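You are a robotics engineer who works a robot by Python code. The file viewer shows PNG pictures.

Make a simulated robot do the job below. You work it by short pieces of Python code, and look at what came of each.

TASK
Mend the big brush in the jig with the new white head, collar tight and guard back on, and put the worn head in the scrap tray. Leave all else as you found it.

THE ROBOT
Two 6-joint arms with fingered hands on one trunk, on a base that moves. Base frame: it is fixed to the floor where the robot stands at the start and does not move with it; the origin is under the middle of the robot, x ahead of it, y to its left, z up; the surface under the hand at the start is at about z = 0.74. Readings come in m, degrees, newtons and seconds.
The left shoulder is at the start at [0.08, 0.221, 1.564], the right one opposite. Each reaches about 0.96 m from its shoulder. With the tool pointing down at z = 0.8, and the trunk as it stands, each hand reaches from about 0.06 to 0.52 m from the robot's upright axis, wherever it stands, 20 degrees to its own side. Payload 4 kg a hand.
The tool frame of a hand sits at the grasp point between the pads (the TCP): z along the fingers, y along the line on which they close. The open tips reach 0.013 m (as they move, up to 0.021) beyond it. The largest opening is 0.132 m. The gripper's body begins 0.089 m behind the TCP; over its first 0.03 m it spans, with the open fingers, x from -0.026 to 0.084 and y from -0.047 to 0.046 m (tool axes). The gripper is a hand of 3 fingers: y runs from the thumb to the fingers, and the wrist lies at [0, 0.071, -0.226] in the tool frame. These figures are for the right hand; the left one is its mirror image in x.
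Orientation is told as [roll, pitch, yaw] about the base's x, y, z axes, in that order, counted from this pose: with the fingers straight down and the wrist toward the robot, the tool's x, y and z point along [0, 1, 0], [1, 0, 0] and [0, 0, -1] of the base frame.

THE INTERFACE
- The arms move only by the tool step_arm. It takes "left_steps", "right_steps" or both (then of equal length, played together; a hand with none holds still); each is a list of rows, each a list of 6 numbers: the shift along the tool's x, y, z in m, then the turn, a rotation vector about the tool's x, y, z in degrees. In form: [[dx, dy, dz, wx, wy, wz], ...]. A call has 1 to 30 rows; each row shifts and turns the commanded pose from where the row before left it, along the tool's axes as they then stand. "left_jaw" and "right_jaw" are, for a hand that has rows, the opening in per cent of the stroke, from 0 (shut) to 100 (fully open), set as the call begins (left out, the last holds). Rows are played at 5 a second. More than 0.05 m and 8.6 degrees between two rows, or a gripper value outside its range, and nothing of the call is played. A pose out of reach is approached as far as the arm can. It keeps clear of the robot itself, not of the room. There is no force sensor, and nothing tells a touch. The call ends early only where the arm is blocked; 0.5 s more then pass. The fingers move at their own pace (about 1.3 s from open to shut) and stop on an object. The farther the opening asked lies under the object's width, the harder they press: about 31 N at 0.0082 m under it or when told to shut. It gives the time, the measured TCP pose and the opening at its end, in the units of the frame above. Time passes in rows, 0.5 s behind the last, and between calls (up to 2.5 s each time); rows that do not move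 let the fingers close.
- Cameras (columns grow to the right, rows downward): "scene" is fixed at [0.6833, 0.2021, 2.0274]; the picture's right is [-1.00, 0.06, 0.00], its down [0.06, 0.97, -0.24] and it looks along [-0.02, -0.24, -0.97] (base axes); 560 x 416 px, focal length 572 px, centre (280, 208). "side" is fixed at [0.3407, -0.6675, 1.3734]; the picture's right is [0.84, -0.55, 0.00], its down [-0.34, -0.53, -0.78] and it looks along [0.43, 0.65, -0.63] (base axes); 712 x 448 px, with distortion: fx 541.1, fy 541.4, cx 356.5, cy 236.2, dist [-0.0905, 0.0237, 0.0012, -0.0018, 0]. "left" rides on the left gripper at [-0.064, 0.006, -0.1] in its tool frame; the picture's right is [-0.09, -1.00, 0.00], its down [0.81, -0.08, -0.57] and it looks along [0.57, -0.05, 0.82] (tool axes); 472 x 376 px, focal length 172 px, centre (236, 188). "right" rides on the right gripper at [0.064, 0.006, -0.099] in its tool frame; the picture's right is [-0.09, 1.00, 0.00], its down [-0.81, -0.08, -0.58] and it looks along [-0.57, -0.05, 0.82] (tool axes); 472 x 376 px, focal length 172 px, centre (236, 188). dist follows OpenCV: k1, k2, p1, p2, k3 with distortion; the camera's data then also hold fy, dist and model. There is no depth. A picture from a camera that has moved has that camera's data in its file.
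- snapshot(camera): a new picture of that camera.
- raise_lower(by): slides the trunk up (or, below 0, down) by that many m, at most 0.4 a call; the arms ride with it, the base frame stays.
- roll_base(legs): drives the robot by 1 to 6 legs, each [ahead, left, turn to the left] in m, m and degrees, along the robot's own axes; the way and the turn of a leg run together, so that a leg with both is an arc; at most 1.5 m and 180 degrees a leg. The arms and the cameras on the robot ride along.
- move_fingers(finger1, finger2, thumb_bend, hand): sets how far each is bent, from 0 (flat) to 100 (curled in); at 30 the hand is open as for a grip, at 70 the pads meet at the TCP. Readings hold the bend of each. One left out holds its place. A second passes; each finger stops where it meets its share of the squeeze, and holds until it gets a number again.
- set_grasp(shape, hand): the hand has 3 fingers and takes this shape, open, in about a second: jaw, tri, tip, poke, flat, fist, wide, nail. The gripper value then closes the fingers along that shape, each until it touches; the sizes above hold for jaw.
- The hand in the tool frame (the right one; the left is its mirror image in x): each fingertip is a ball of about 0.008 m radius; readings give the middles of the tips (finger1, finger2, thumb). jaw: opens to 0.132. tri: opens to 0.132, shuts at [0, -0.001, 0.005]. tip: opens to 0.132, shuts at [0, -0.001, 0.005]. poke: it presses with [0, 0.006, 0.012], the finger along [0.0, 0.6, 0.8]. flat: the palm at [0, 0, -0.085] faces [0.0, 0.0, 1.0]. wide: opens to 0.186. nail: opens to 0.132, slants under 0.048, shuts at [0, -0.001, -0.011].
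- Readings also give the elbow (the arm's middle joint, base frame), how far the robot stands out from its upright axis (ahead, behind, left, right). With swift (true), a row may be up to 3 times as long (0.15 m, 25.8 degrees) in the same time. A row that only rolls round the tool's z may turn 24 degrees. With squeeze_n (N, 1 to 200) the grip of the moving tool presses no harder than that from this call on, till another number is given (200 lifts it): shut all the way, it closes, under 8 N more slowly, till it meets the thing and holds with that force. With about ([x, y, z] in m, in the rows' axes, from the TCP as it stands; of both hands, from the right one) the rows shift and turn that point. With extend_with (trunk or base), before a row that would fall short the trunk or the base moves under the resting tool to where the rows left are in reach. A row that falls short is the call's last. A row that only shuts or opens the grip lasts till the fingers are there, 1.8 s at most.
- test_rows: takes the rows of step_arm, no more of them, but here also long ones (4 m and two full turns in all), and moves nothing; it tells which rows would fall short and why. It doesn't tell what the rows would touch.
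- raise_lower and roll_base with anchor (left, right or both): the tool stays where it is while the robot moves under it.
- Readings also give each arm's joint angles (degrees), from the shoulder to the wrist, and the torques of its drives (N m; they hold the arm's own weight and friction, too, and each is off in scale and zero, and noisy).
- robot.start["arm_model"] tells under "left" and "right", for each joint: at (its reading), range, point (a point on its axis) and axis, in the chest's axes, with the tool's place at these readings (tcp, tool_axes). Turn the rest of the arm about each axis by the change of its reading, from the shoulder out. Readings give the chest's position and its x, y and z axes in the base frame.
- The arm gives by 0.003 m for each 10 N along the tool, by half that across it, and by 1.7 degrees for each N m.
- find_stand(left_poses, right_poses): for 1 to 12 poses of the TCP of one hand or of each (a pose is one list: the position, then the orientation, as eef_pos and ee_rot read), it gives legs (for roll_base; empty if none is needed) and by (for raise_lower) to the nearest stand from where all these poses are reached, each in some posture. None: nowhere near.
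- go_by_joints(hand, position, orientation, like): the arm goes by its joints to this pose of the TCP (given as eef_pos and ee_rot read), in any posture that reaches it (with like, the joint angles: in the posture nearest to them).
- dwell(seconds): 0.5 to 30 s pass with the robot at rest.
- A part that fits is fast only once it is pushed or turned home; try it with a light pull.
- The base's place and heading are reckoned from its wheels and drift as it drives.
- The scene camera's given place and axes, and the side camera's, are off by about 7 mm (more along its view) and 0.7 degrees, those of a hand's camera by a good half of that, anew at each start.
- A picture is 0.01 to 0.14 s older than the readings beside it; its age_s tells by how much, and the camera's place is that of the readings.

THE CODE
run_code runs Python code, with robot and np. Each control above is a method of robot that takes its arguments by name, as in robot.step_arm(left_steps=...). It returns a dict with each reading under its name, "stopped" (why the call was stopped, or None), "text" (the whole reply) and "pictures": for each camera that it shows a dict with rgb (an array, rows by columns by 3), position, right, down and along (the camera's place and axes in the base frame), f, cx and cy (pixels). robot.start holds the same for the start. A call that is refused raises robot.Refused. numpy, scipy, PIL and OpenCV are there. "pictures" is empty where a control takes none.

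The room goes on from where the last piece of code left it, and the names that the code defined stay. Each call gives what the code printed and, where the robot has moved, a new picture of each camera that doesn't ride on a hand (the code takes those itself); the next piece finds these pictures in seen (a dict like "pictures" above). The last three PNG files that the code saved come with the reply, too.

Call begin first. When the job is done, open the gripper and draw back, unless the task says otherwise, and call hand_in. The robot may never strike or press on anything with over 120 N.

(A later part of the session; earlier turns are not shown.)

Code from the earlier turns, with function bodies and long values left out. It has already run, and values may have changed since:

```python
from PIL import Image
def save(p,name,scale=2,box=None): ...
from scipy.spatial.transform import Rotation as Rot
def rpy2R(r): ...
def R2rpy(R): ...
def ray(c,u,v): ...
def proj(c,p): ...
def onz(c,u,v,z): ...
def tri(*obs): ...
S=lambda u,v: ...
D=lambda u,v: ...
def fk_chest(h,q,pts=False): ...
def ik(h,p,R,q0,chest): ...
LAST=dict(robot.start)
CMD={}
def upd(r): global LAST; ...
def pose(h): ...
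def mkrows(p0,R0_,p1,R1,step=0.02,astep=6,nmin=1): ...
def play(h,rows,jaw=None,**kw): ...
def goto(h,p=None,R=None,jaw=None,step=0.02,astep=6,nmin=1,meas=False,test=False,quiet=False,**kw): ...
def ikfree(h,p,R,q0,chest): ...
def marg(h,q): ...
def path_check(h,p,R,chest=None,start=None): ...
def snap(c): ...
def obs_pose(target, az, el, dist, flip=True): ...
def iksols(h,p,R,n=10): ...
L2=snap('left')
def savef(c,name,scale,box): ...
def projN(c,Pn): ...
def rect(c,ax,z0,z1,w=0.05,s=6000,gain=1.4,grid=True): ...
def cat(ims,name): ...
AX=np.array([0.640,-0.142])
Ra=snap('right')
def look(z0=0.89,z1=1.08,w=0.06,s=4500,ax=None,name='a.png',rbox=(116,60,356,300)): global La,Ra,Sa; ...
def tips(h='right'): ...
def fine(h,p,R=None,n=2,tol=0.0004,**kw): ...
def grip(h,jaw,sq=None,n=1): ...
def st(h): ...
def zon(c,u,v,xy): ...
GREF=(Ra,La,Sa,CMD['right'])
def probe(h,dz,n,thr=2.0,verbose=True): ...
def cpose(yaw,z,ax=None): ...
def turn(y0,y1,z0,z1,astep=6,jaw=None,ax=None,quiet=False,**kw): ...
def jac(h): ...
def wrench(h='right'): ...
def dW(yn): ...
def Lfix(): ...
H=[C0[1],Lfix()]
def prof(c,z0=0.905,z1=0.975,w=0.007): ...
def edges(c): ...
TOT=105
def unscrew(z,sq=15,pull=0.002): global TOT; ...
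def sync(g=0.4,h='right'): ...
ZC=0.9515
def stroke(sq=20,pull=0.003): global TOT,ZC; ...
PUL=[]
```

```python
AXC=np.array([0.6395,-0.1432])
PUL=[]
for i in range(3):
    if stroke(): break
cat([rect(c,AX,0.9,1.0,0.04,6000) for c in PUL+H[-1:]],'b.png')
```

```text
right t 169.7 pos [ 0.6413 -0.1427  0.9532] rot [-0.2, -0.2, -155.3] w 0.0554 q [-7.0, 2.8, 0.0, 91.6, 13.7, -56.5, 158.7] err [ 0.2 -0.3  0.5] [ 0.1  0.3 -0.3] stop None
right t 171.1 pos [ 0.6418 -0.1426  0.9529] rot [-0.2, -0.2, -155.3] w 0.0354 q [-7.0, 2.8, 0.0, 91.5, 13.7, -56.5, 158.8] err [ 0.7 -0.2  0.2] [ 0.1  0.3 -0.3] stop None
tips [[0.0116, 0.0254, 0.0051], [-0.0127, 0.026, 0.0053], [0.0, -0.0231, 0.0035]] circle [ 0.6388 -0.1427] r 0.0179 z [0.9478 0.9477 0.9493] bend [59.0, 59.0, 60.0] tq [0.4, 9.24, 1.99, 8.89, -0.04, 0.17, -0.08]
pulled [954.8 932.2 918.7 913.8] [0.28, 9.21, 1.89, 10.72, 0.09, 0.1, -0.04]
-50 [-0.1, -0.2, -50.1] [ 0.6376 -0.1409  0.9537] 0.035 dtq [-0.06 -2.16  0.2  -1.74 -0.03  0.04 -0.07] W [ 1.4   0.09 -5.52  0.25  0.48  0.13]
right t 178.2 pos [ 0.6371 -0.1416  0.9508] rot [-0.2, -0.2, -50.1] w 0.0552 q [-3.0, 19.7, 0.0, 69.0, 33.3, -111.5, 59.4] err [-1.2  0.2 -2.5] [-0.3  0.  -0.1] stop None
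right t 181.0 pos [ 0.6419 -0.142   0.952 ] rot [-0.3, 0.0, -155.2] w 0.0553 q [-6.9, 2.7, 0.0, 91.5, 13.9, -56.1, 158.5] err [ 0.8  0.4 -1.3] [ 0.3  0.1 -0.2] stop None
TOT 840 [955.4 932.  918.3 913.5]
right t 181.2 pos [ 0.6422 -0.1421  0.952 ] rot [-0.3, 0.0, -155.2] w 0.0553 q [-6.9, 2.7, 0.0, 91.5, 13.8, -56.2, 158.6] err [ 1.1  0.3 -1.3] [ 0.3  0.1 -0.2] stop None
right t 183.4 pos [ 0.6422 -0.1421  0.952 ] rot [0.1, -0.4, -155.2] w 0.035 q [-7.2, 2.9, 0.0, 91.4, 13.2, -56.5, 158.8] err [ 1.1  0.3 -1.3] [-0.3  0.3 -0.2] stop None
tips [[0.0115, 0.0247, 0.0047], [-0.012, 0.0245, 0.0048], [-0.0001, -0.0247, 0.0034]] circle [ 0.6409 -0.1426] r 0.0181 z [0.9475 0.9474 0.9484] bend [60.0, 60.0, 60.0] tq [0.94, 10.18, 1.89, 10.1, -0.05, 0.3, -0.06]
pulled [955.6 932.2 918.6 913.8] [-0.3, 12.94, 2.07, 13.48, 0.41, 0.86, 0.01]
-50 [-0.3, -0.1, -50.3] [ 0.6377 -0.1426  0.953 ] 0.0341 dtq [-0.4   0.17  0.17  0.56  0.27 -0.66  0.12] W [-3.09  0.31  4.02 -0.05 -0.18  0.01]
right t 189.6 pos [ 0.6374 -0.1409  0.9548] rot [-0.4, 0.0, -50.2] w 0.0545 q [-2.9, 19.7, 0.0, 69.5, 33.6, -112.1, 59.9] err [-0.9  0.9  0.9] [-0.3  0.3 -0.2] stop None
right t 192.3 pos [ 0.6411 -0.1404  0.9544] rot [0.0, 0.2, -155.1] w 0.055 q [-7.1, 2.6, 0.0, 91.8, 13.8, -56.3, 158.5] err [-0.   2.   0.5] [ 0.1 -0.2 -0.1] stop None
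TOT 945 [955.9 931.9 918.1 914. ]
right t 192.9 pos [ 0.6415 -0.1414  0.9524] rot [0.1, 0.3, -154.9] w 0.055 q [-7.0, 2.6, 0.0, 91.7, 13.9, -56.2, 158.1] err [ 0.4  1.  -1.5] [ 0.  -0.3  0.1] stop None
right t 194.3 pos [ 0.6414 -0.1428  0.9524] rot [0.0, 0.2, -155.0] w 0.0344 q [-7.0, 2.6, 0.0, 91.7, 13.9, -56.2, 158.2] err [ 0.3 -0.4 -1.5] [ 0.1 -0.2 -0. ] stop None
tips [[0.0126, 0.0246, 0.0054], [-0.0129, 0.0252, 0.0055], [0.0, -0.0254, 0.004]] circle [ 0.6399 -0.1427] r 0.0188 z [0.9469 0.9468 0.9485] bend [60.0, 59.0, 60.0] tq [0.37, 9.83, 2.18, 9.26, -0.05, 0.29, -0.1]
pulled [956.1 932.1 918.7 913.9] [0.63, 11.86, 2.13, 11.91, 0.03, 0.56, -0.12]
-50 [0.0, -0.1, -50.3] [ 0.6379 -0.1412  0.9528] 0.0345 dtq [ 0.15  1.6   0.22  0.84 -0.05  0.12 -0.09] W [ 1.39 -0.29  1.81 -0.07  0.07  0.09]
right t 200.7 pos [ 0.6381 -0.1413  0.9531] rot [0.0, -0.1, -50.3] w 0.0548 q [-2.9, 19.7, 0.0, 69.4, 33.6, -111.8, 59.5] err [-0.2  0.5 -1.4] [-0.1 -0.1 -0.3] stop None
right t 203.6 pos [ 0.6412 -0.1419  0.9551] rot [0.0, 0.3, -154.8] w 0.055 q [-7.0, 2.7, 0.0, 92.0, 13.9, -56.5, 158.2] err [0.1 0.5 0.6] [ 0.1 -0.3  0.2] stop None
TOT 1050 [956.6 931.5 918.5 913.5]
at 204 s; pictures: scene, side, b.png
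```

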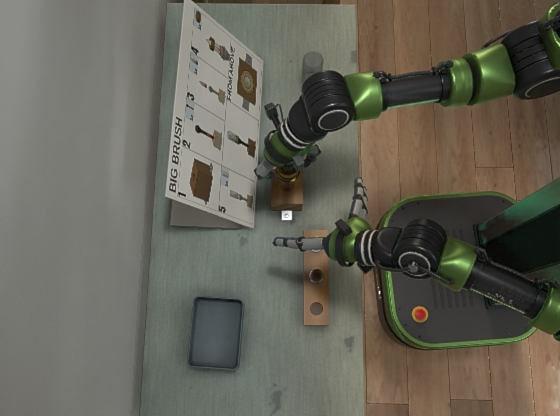

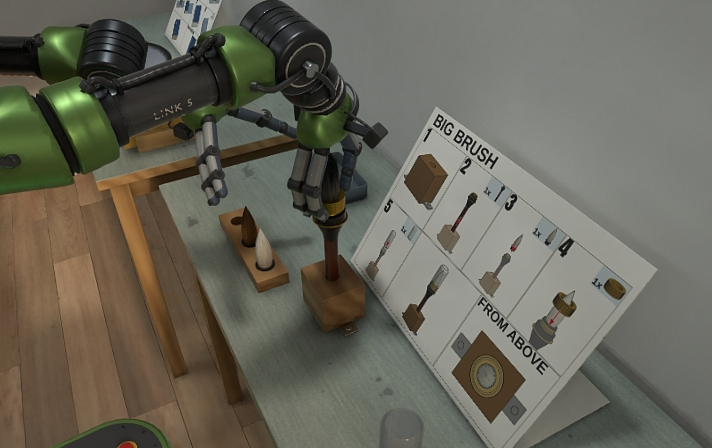

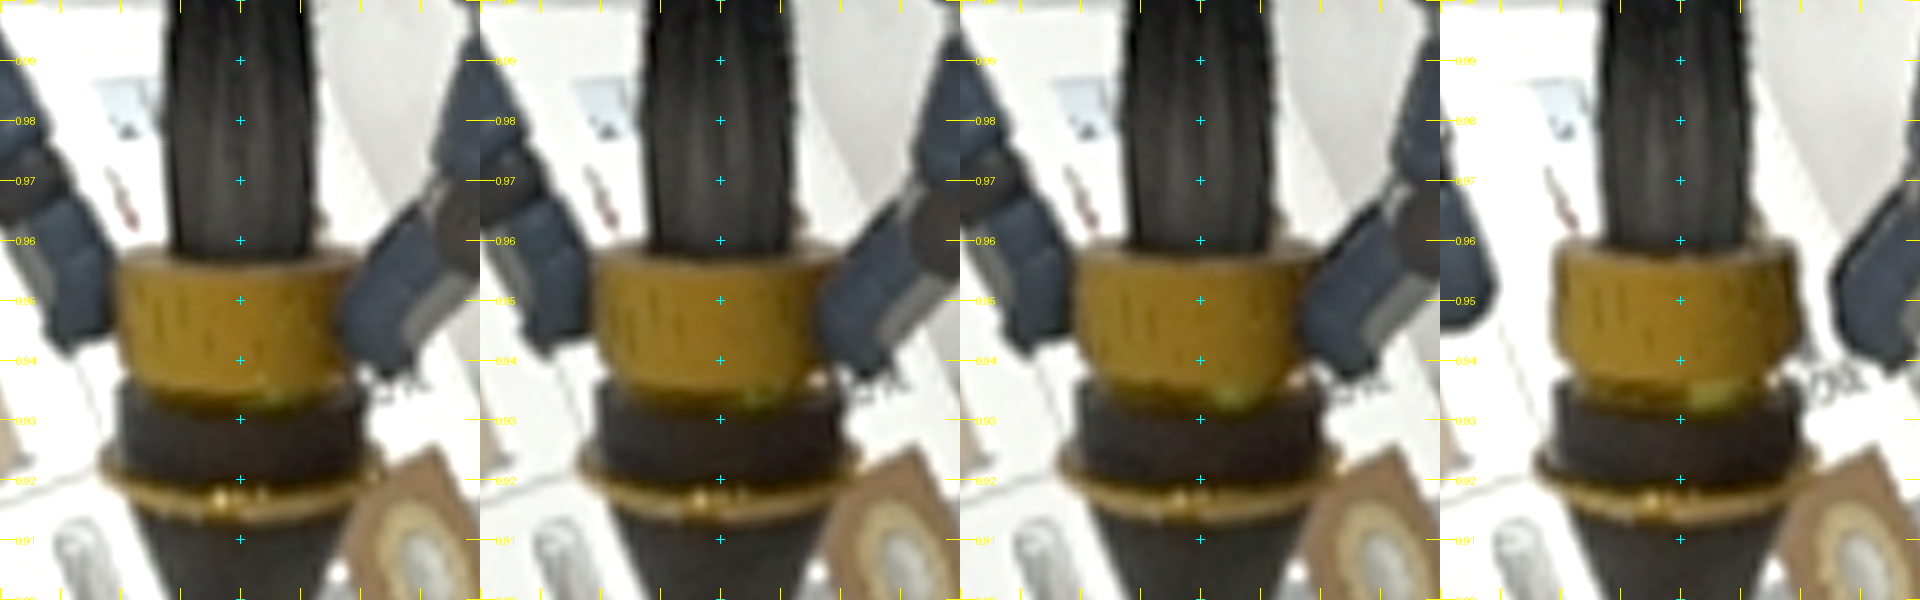

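```python
PUL=[]
for i in range(3):
    if stroke(): break
cat([rect(c,AX,0.9,1.0,0.04,6000) for c in PUL+H[-1:]],'b.png')
```

```text
right t 204.1 pos [ 0.6421 -0.1427  0.9548] rot [-0.2, -0.2, -155.4] w 0.055 q [-7.0, 2.8, 0.0, 91.8, 13.6, -56.8, 158.9] err [ 1.  -0.3  0.3] [ 0.1  0.3 -0.4] stop None
right t 205.9 pos [ 0.6421 -0.1427  0.9544] rot [-0.3, -0.3, -155.2] w 0.0351 q [-7.0, 2.8, 0.0, 91.7, 13.6, -56.9, 158.9] err [ 1.  -0.3 -0.1] [ 0.1  0.4 -0.2] stop None
tips [[0.0124, 0.0264, 0.0052], [-0.0123, 0.0254, 0.0056], [0.0005, -0.0248, 0.0031]] circle [ 0.6406 -0.1445] r 0.0189 z [0.9493 0.949  0.9512] bend [59.0, 60.0, 59.0] tq [0.6, 9.34, 1.88, 9.03, 0.05, 0.39, -0.1]
pulled [956.8 932.2 918.3 913.8] [0.59, 12.12, 1.88, 12.32, 0.06, 0.7, -0.18]
-50 [0.0, 0.1, -50.2] [ 0.6377 -0.1427  0.9544] 0.0356 dtq [-0.48 -0.59  0.13 -0.88  0.01  0.08 -0.01] W [ 2.27  1.14 -3.07 -0.08  0.58  0.14]
right t 212.5 pos [ 0.6373 -0.142   0.9529] rot [-0.1, 0.2, -50.0] w 0.0549 q [-2.8, 19.7, 0.0, 69.2, 33.5, -112.0, 59.3] err [-1.  -0.2 -2.2] [0.1 0.2 0. ] stop None
right t 215.1 pos [ 0.6427 -0.1418  0.9554] rot [0.0, 0.3, -155.2] w 0.0551 q [-7.0, 2.7, 0.0, 91.9, 13.6, -56.4, 158.6] err [1.6 0.6 0.3] [ 0.1 -0.3 -0.2] stop None
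TOT 1155 [956.9 931.8 918.5 913.5]
right t 215.7 pos [ 0.6395 -0.1429  0.9558] rot [-0.1, -0.1, -155.3] w 0.0551 q [-7.0, 2.8, 0.0, 91.9, 13.6, -56.9, 158.7] err [-1.6 -0.5  0.7] [ 0.   0.1 -0.3] stop None
right t 217.5 pos [ 0.6394 -0.143   0.9557] rot [-0.2, -0.1, -155.3] w 0.0344 q [-7.0, 2.8, 0.0, 91.9, 13.6, -57.0, 158.7] err [-1.7 -0.6  0.6] [ 0.1  0.2 -0.3] stop None
tips [[0.0125, 0.0242, 0.0045], [-0.012, 0.0255, 0.0051], [0.0006, -0.0248, 0.0044]] circle [ 0.6376 -0.1427] r 0.0184 z [0.9512 0.9507 0.9513] bend [60.0, 60.0, 59.0] tq [0.66, 9.09, 2.05, 8.86, 0.07, 0.37, -0.12]
pulled [959.9 931.4 918.3 914. ] [0.84, 9.45, 1.75, 8.98, -0.04, 0.34, -0.07]
LIFTS
at 218 s; pictures: scene, side, b.png
```

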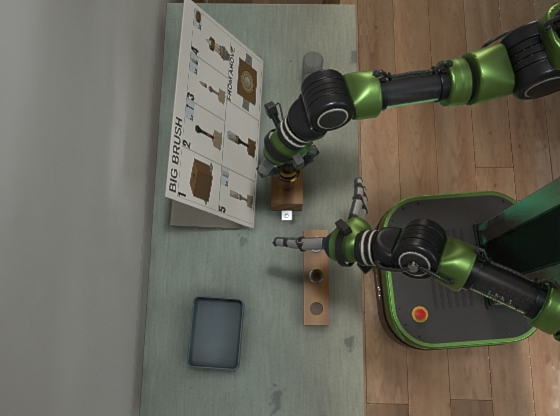

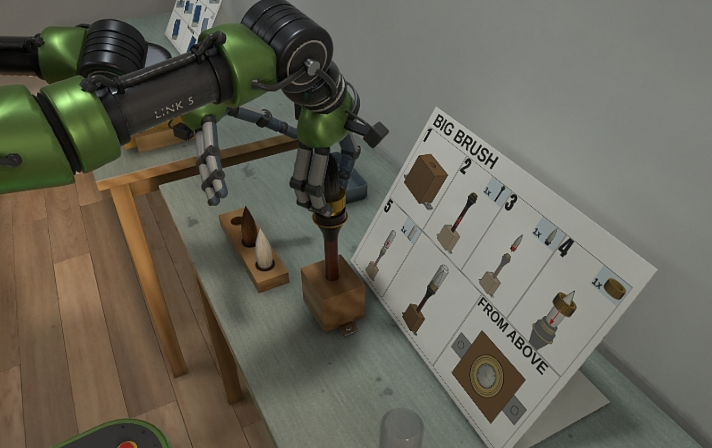

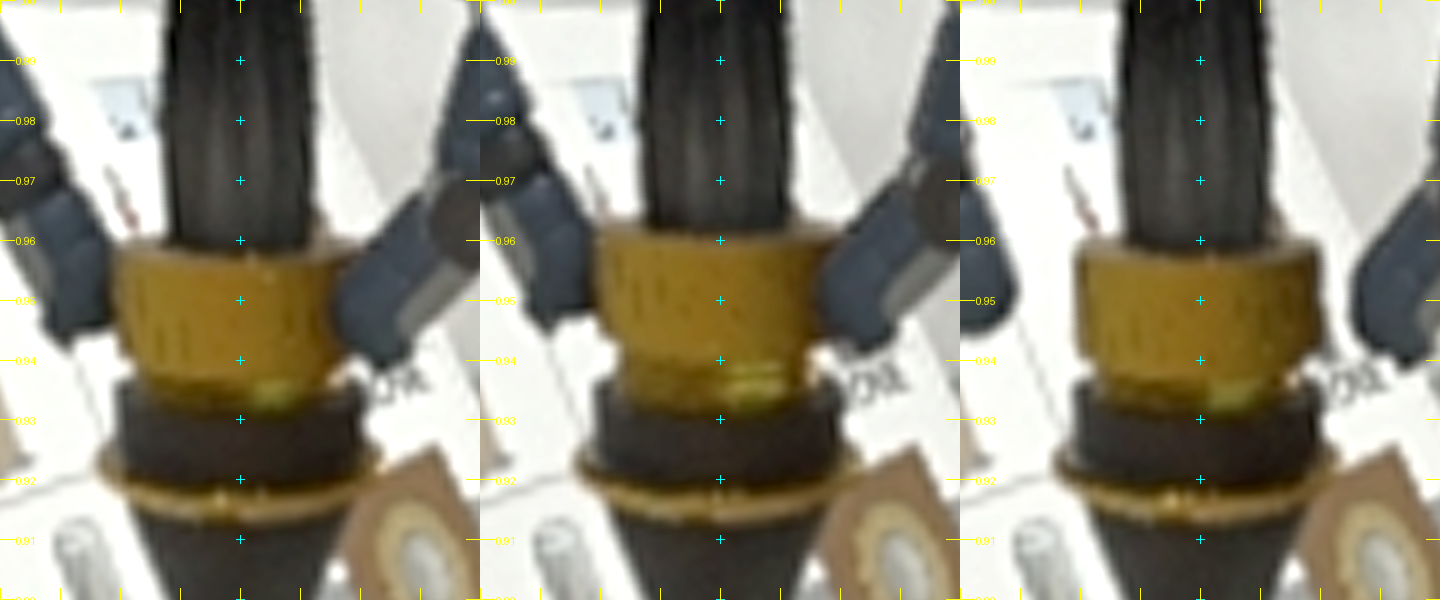

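```python
K_pick=CMD['right'];KREF=[(snap('right'),Lfix(),snap('side'),CMD['right'])]
goto('right',CMD['right'][0]+[0,0,0.012],step=0.002);print(LAST['right_joint torques'])
KREF.append((snap('right'),Lfix(),snap('side'),CMD['right']))
goto('right',CMD['right'][0]+[0,0,0.015],step=0.003);print(LAST['right_joint torques'])
KREF.append((snap('right'),Lfix(),snap('side'),CMD['right']))
cat([rect(k[1],AX,0.9,1.05,0.04,6000) for k in KREF]+[rect(KREF[-1][2],AX,0.9,1.05,0.04,6000)],'b.png')
```

```text
right t 219.9 pos [ 0.64   -0.1417  0.9712] rot [-0.2, -0.1, -155.3] w 0.0343 q [-6.9, 2.8, 0.0, 94.5, 13.3, -59.5, 159.3] err [-1.1  0.7  1.1] [ 0.1  0.2 -0.3] stop None
[0.16, 9.37, 2.01, 9.15, -0.02, 0.3, -0.09]
right t 221.4 pos [ 0.6401 -0.1416  0.9837] rot [-0.1, -0.1, -155.3] w 0.0343 q [-7.1, 2.6, 0.0, 96.9, 12.9, -61.7, 160.1] err [-1.   0.8 -1.4] [ 0.   0.1 -0.3] stop None
[1.46, 9.35, 2.05, 8.96, 0.16, 0.28, -0.14]
at 221 s; pictures: scene, side, b.png
```

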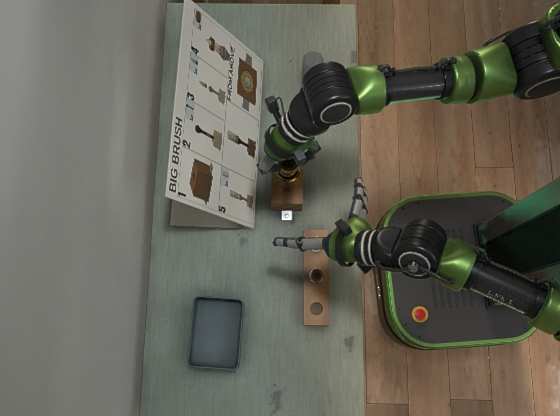

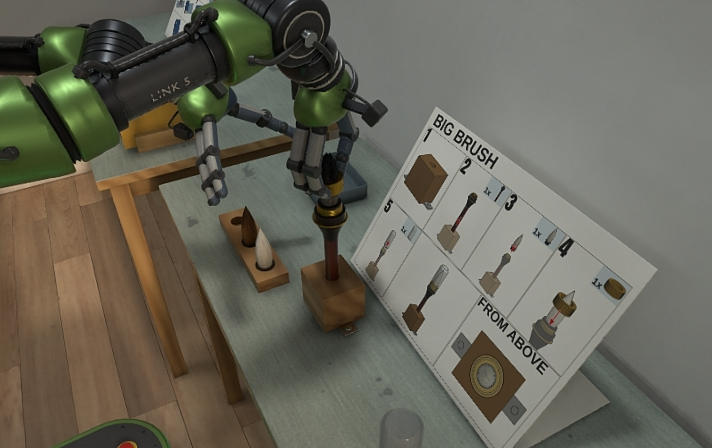

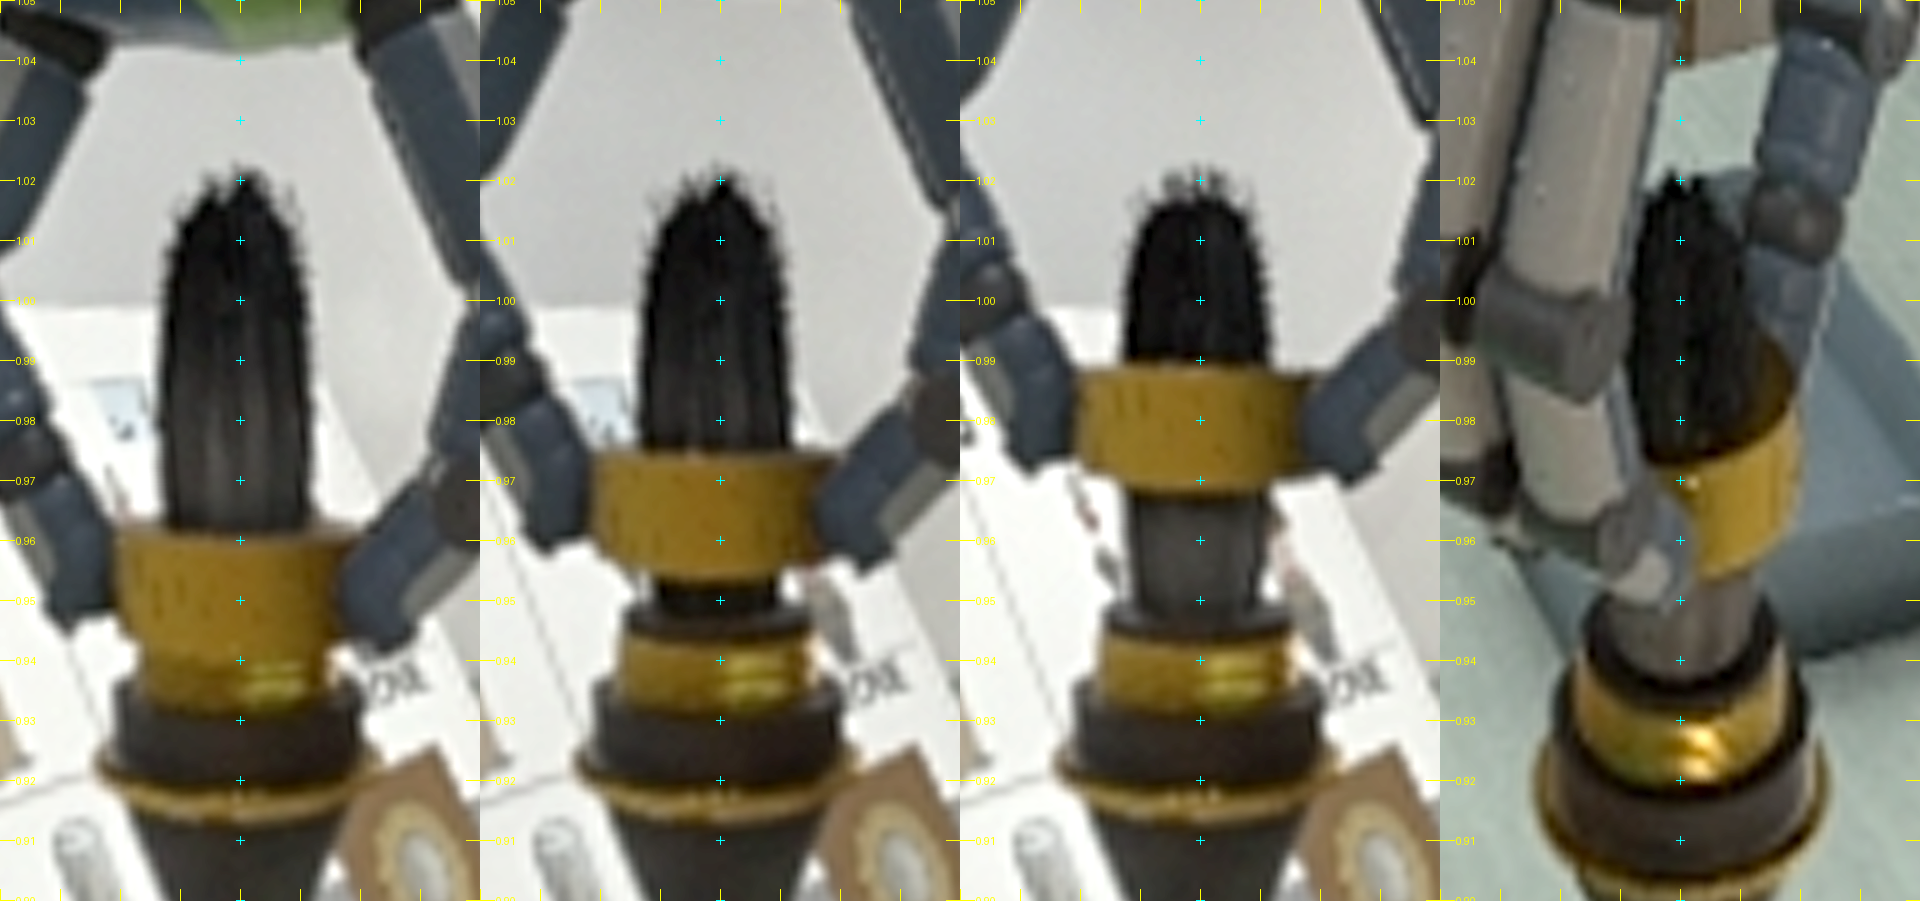

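```python
goto('right',[*CMD['right'][0][:2],1.03],step=0.004)
KREF.append((snap('right'),Lfix(),snap('side'),CMD['right']))
goto('right',[*CMD['right'][0][:2],1.06],step=0.008)
KREF.append((snap('right'),Lfix(),snap('side'),CMD['right']))
goto('right',[0.57,-0.26,1.04],[0,0,-120])
goto('right',[0.55,-0.28,0.85])
goto('right',[0.55,-0.28,0.762],step=0.01)
probe('right',-0.0015,9,thr=1.2)
look(0.72,0.88,0.06,4500,ax=[0.55,-0.282])
```

```text
right t 224.3 pos [ 0.6404 -0.1439  1.0298] rot [-0.2, -0.1, -155.3] w 0.0342 q [-6.9, 3.6, 0.0, 103.4, 12.3, -69.0, 161.7] err [-0.7 -1.5 -0.2] [ 0.1  0.2 -0.3] stop None
right t 225.4 pos [ 0.6397 -0.1429  1.0598] rot [-0.1, -0.1, -155.3] w 0.0341 q [-7.1, 4.6, 0.0, 107.2, 11.8, -73.6, 162.9] err [-1.4 -0.5 -0.2] [ 0.   0.1 -0.3] stop None
right t 227.3 pos [ 0.5696 -0.2606  1.041 ] rot [-0.2, 0.0, -120.3] w 0.0341 q [15.7, -0.9, 0.0, 110.4, 38.6, -95.9, 113.7] err [-0.4 -0.6  1. ] [ 0.1  0.2 -0.3] stop None
right t 229.8 pos [ 0.5498 -0.2812  0.8497] rot [0.0, -0.1, -119.9] w 0.0341 q [19.9, -1.1, 0.0, 78.4, 41.1, -73.8, 89.4] err [-0.2 -1.2 -0.3] [-0.1  0.   0.1] stop None
right t 232.1 pos [ 0.5477 -0.2807  0.7617] rot [0.0, -0.1, -120.0] w 0.0341 q [19.9, 6.2, 0.0, 53.1, 46.4, -60.7, 76.0] err [-2.3 -0.7 -0.3] [-0.1  0.  -0. ] stop None
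z 0.7605 meas [ 0.5483 -0.2801  0.7589] tq [ 0.33  8.65  1.98  6.45  0.46 -0.22 -0.15] w 0.0341
z 0.7590 meas [ 0.5477 -0.2803  0.7582] tq [ 0.22  8.66  1.97  6.86  0.38 -0.21 -0.14] w 0.0341
z 0.7575 meas [ 0.5495 -0.2809  0.7564] tq [ 0.44  8.89  1.97  6.58  0.49 -0.23 -0.15] w 0.0341
z 0.7560 meas [ 0.5487 -0.2808  0.7541] tq [ 0.34  8.94  2.04  6.74  0.43 -0.19 -0.09] w 0.0341
z 0.7545 meas [ 0.5486 -0.281   0.7537] tq [ 1.03  8.75  2.33  6.32  0.21 -0.11 -0.17] w 0.0341
z 0.7530 meas [ 0.5491 -0.2809  0.7539] tq [ 1.43  7.38  2.1   5.38  0.14  0.02 -0.23] w 0.0342
at 235 s; pictures: scene, side, a.png
```

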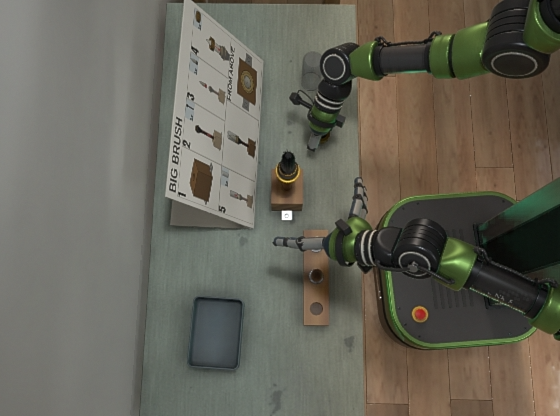

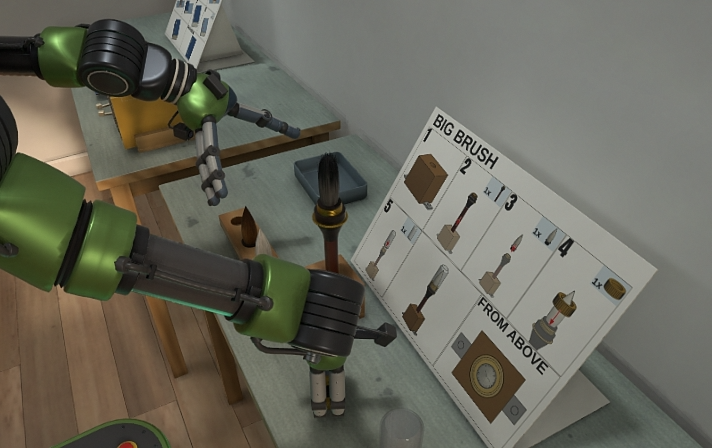

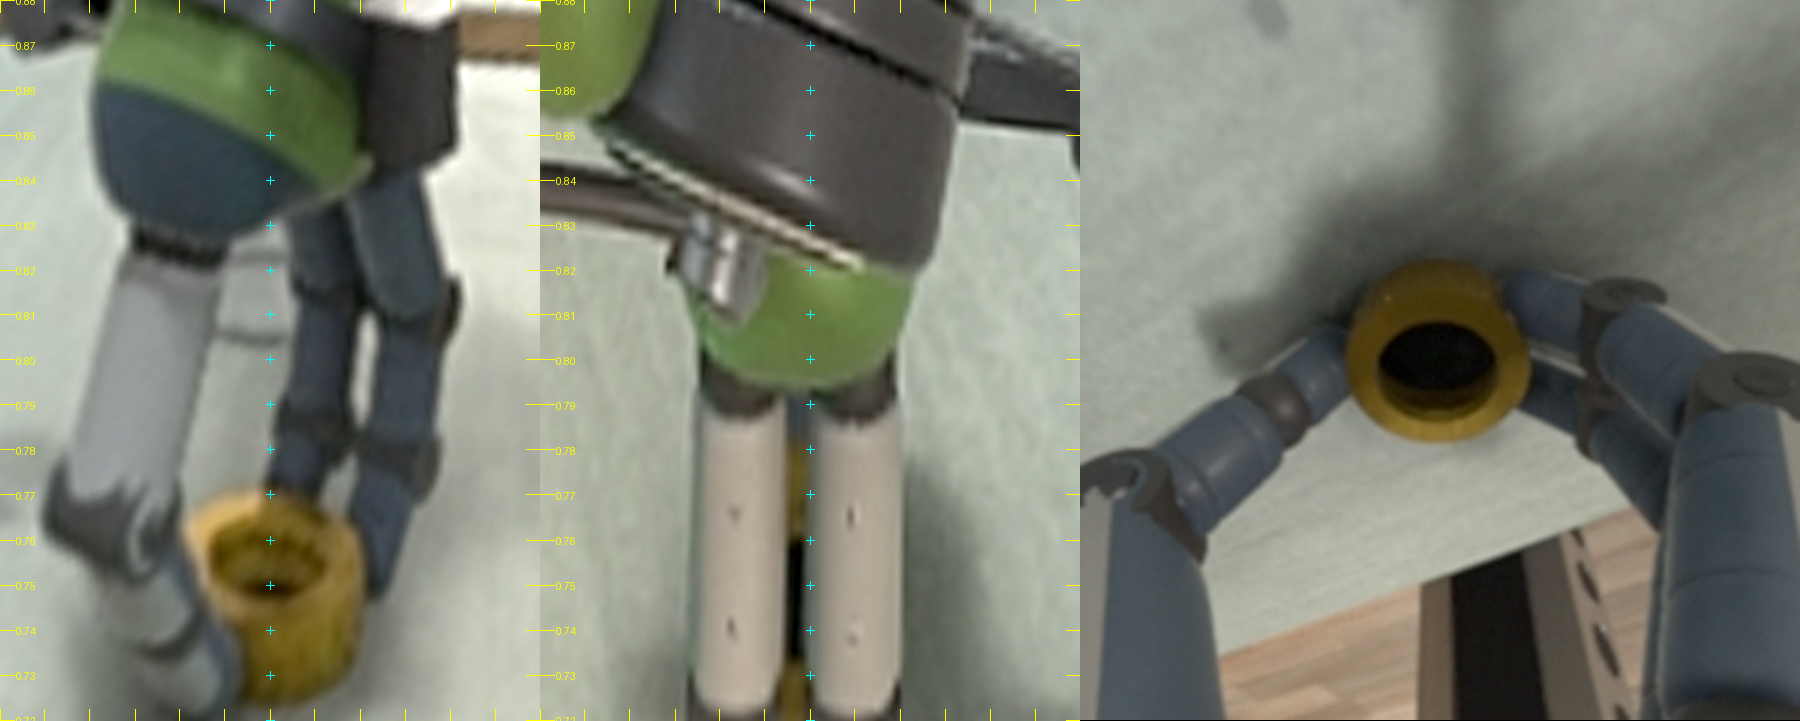

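```python
goto('right',CMD['right'][0]+[0,0,0.0015],quiet=True)
K_park=CMD['right'];Kp=[snap('right')]
grip('right',42);Kp.append(snap('right'))
goto('right',CMD['right'][0]+[0,0,0.06],step=0.01);Kp.append(snap('right'))
goto('right',[0.52,-0.29,1.09],[0,-10,-120])
cat([Image.fromarray(c['rgb']).crop((156,80,316,240)).resize((480,480),Image.BICUBIC) for c in Kp],'a.png')
def side_R(az,pit,flip=True):
    d=np.array([np.cos(np.radians(az)),np.sin(np.radians(az)),0]);up=np.array([0,0,1.]);pit=np.radians(pit)
    z=d*np.cos(pit)-up*np.sin(pit);x=(d*np.sin(pit)+up*np.cos(pit))*(1 if flip else -1)
    return np.c_[x,np.cross(z,x),z]
for az,pit in ((-60,30),(-45,30),(-45,20),(-35,20)):
    path_check('left',[0.6395,-0.143,0.975],side_R(az,pit))
    path_check('left',[0.6395,-0.143,1.03],side_R(az,pit))
# tray corners
sc=seen['scene']
for (u,v) in ((180,1190),(375,1203),(350,1480),(155,1468)): print(onz(*S(u,v),0.768))
print(tri((L2,726/2,122/2),(Ra if False else GREF[2],0,0))[0] if False else '')
```

```text
right t 236.9 pos [ 0.549  -0.2805  0.7543] rot [0.0, -0.1, -120.0] w 0.055 q [19.7, 7.5, 0.0, 49.8, 47.3, -59.2, 74.4] err [-1.  -0.5 -0.2] [-0.1  0.  -0. ] stop None
right t 239.3 pos [ 0.5496 -0.279   0.8138] rot [0.0, -0.1, -120.0] w 0.055 q [19.5, 1.1, 0.0, 69.4, 42.7, -68.4, 84.9] err [-0.4  1.  -0.7] [-0.1  0.  -0. ] stop None
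right t 242.7 pos [ 0.5195 -0.2865  1.0882] rot [0.1, -10.0, -120.1] w 0.055 q [15.7, -2.6, 0.0, 122.1, 30.6, -108.4, 117.0] err [-0.5  3.5 -1.8] [-0.  -0.1 -0.1] stop None
left margins [51, 53, 55, 57, 60, 62, 64, 66, 68] [-37.   2.   0.  76. -58. -23. -46.]
left margins [51, 52, 53, 53, 54, 55, 56, 57, 59] [-37.   0.   0.  88. -43. -29. -63.]
left margins [51, 53, 55, 57, 60, 62, 65, 63, 62] [-45.   4.   0.  75. -69. -43. -27.]
left margins [51, 52, 53, 53, 54, 55, 57, 58, 60] [-45.   2.   0.  87. -60. -47. -40.]
left margins [51, 54, 56, 59, 60, 62, 64, 63, 62] [-45.   3.   0.  69. -87. -40.  -3.]
left margins [51, 52, 53, 54, 56, 58, 60, 62, 62] [-45.   0.   0.  82. -76. -41. -19.]
left margins [51, 54, 56, 59, 61, 63, 61, 58, 56] [-50.   6.   0.  66. -84. -54.  -1.]
left margins [51, 52, 53, 55, 57, 59, 61, 58, 56] [-50.   3.   0.  79. -77. -56. -14.]
[0.8614 0.075  0.768 ]
[0.7554 0.0888 0.768 ]
[0.7757 0.2333 0.768 ]
[0.8787 0.2206 0.768 ]
at 243 s; pictures: scene, side, a.png
```

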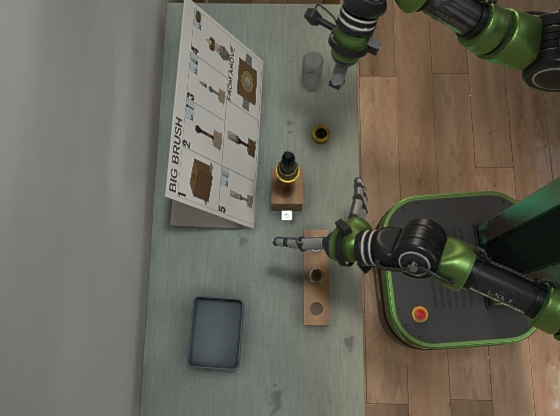

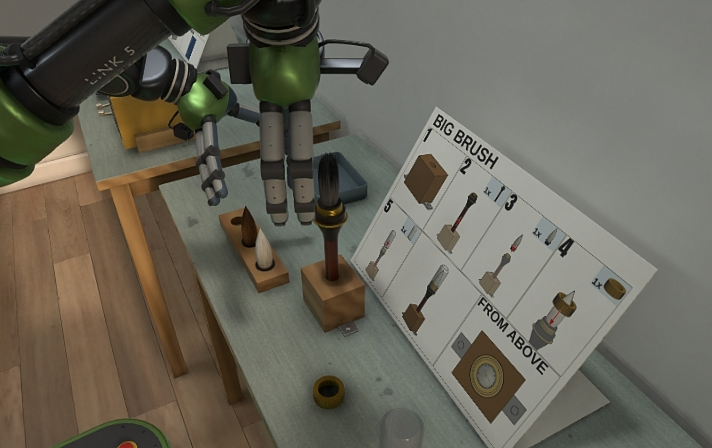

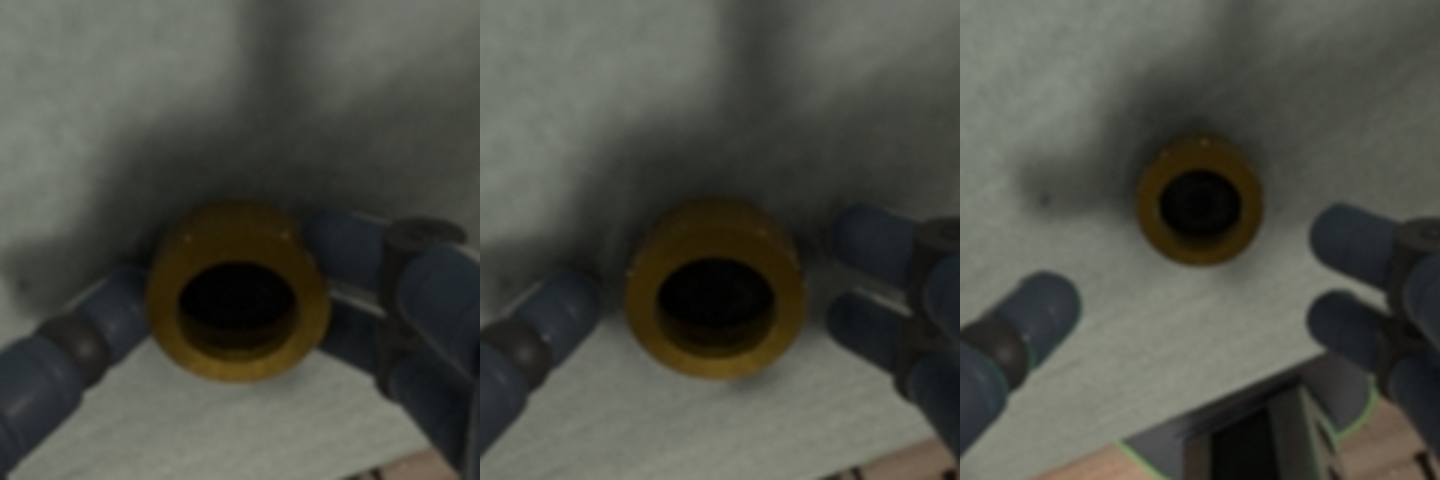

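```python
OBSq=list(LAST['left_joint angles']);OBS=CMD['left']
print(pose('left')[0]-CMD['left'][0])
RL=side_R(-45,20)
PH=np.array([0.6395,-0.143,0.976])-0.004*RL[:,2]
goto('left',PH-0.07*RL[:,2],RL,jaw=50)
Lc=snap('left')
goto('left',PH,RL,step=0.008)
Ld=snap('left');Sd=snap('side');Rd=snap('right')
cat([rect(c,[0.6395,-0.143],0.9,1.04,0.05,5000) for c in (Lc,Ld,Sd)],'a.png')
save(snap('scene'),'b.png',6,(250,130,370,230));print(LAST['left_fingertips'])
```

```text
[ 0.0004 -0.      0.001 ]
left t 244.3 pos [ 0.5906 -0.0926  1.0013] rot [69.9, -0.3, -135.2] w 0.0581 q [-45.1, -9.9, 0.0, 87.9, -80.4, -40.6, -12.3] err [ 0.3  1.2 -0. ] [-0.1  0.3 -0.2] stop None
left t 246.8 pos [ 0.6384 -0.1393  0.9779] rot [69.9, -0.3, -135.2] w 0.0654 q [-45.0, 1.8, 0.0, 71.4, -86.0, -39.9, -5.0] err [1.6 1.  0.5] [-0.1  0.3 -0.2] stop None
[[-0.0124, 0.041, 0.0052], [0.0125, 0.0407, 0.0049], [0.0001, -0.0419, 0.004]]
at 247 s; pictures: scene, side, a.png, b.png
```

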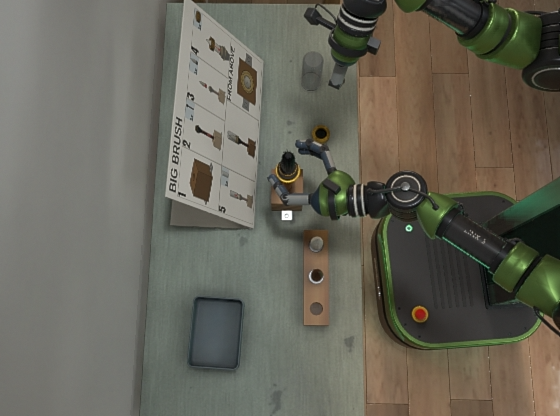

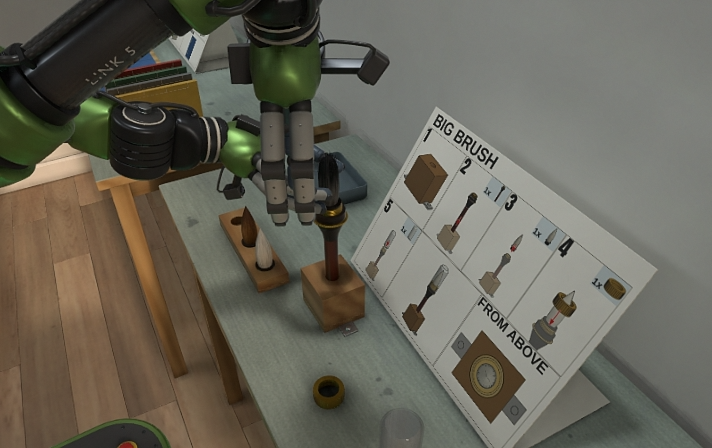

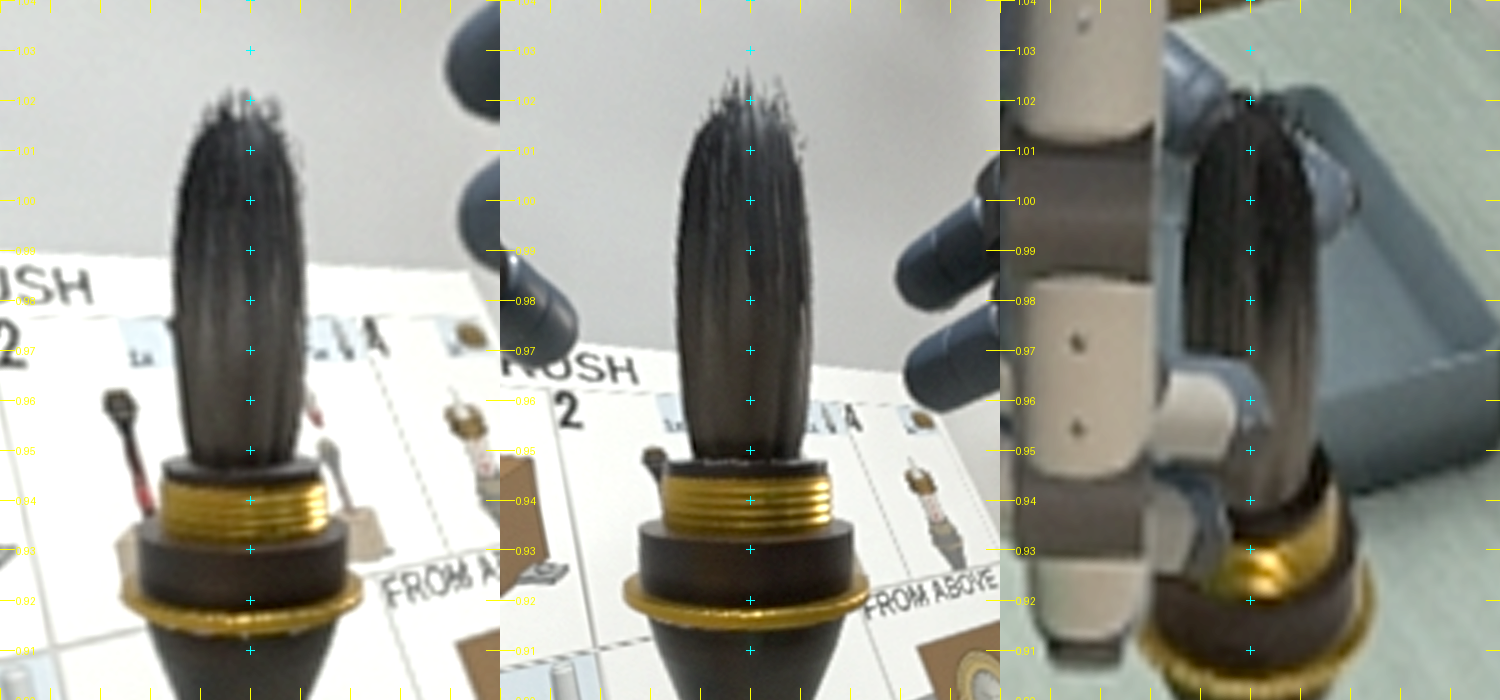

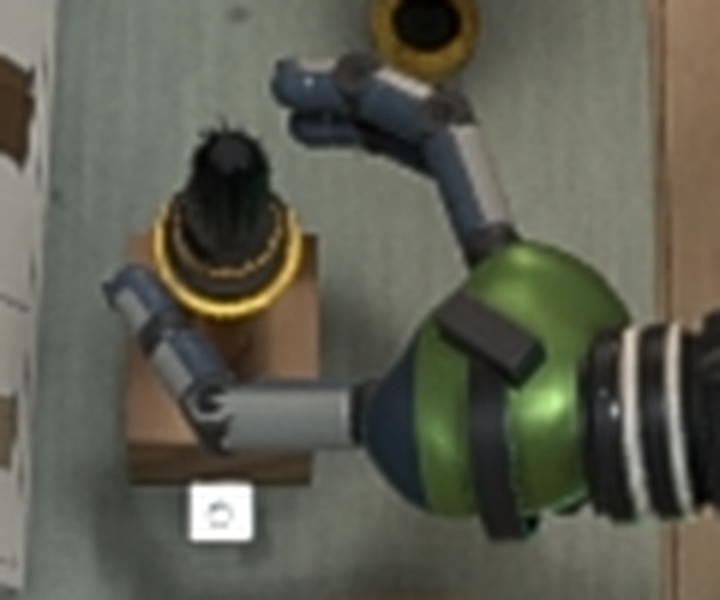

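```python
goto('left',PH-0.002*RL[:,2],RL,quiet=True)
grip('left',0,15);print(LAST['left_fingertips'],LAST['left_joint torques'])
La1=snap('left')
goto('left',CMD['left'][0]+[0,0,0.008],step=0.002);print(LAST['left_fingertips'],LAST['left_joint torques'])
La2=snap('left');Sd=snap('side')
cat([rect(c,[0.6395,-0.143],0.9,1.04,0.05,5000) for c in (La1,La2,Sd)],'a.png')
```

```text
left t 249.8 pos [ 0.6376 -0.1376  0.9792] rot [69.9, -0.3, -135.0] w 0.0224 q [-44.9, 1.4, 0.0, 72.1, -85.6, -39.8, -5.6] err [2.1 1.4 1.1] [-0.1  0.3 -0. ] stop None
[[-0.0117, 0.0199, 0.0052], [0.0122, 0.0209, 0.0048], [0.0002, -0.0168, 0.0031]] [0.68, 15.26, -0.88, 9.23, -0.39, -0.33, 0.05]
left t 251.0 pos [ 0.636  -0.1376  0.986 ] rot [69.9, -0.3, -135.0] w 0.0222 q [-45.0, 0.7, 0.0, 74.3, -83.8, -40.1, -7.9] err [ 0.5  1.4 -0.1] [-0.1  0.3 -0. ] stop None
[[-0.0117, 0.0199, 0.0052], [0.0122, 0.0209, 0.0048], [0.0002, -0.0168, 0.0031]] [0.28, 14.03, -0.8, 9.57, -0.33, -0.3, 0.04]
at 251 s; pictures: scene, side, a.png
```

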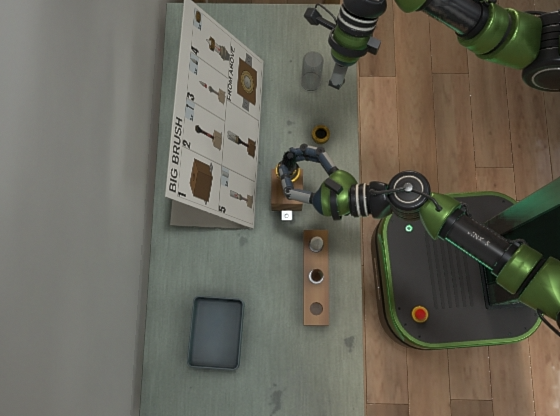

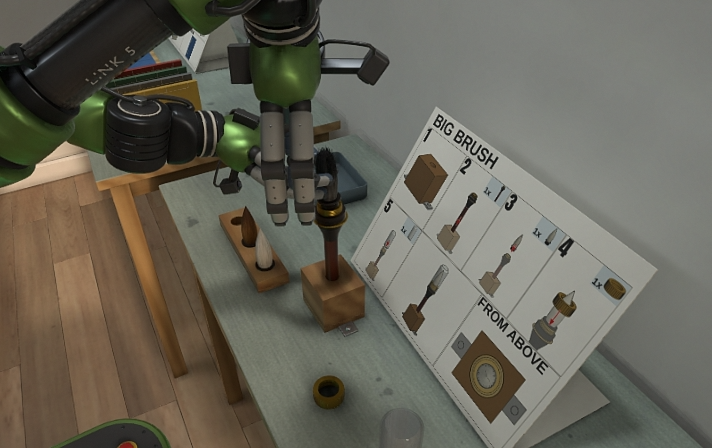

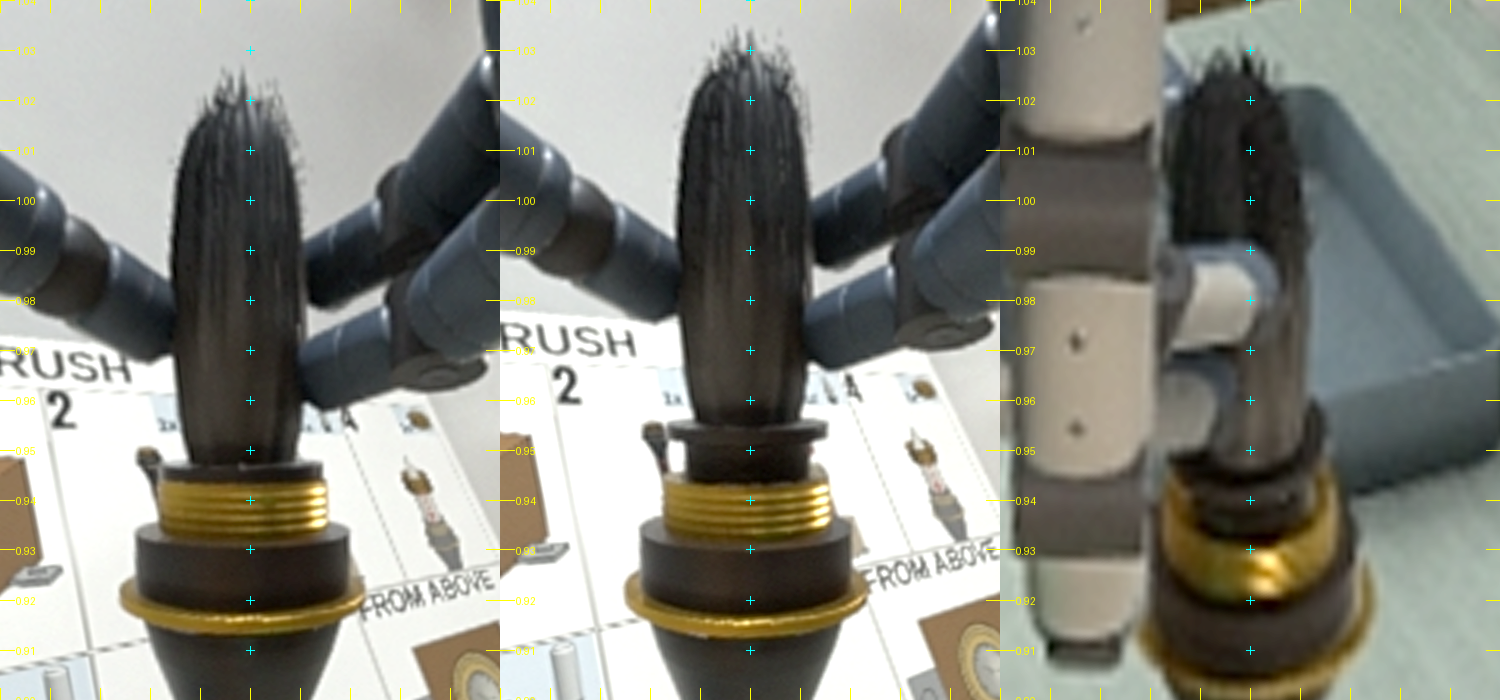

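```python
goto('left',CMD['left'][0]+[0,0,0.016],step=0.003);La1=snap('left')
goto('left',CMD['left'][0]+[0,0,0.025],step=0.005);print(LAST['left_fingertips'],LAST['left_joint torques'])
La2=snap('left');Sd=snap('side')
cat([rect(c,[0.6395,-0.143],0.9,1.08,0.04,5500) for c in (La1,La2,Sd)],'a.png')
save(snap('scene'),'b.png',8,(250,120,350,220))
```

```text
left t 252.5 pos [ 0.6366 -0.1393  1.0012] rot [69.9, -0.3, -135.1] w 0.0222 q [-45.2, 0.0, 0.0, 77.9, -80.4, -40.6, -12.2] err [ 1.1 -0.3 -0.9] [-0.1  0.3 -0.1] stop None
left t 253.8 pos [ 0.6374 -0.1378  1.0269] rot [69.9, -0.3, -135.1] w 0.0223 q [-45.1, -1.1, 0.0, 83.5, -75.3, -41.5, -19.0] err [ 1.9  1.2 -0.2] [-0.1  0.3 -0.1] stop None
[[-0.0122, 0.0189, 0.0059], [0.0123, 0.0193, 0.0051], [0.0002, -0.0168, 0.0031]] [1.06, 13.95, -0.87, 10.17, -0.36, 0.07, 0.03]
at 254 s; pictures: scene, side, a.png, b.png
```

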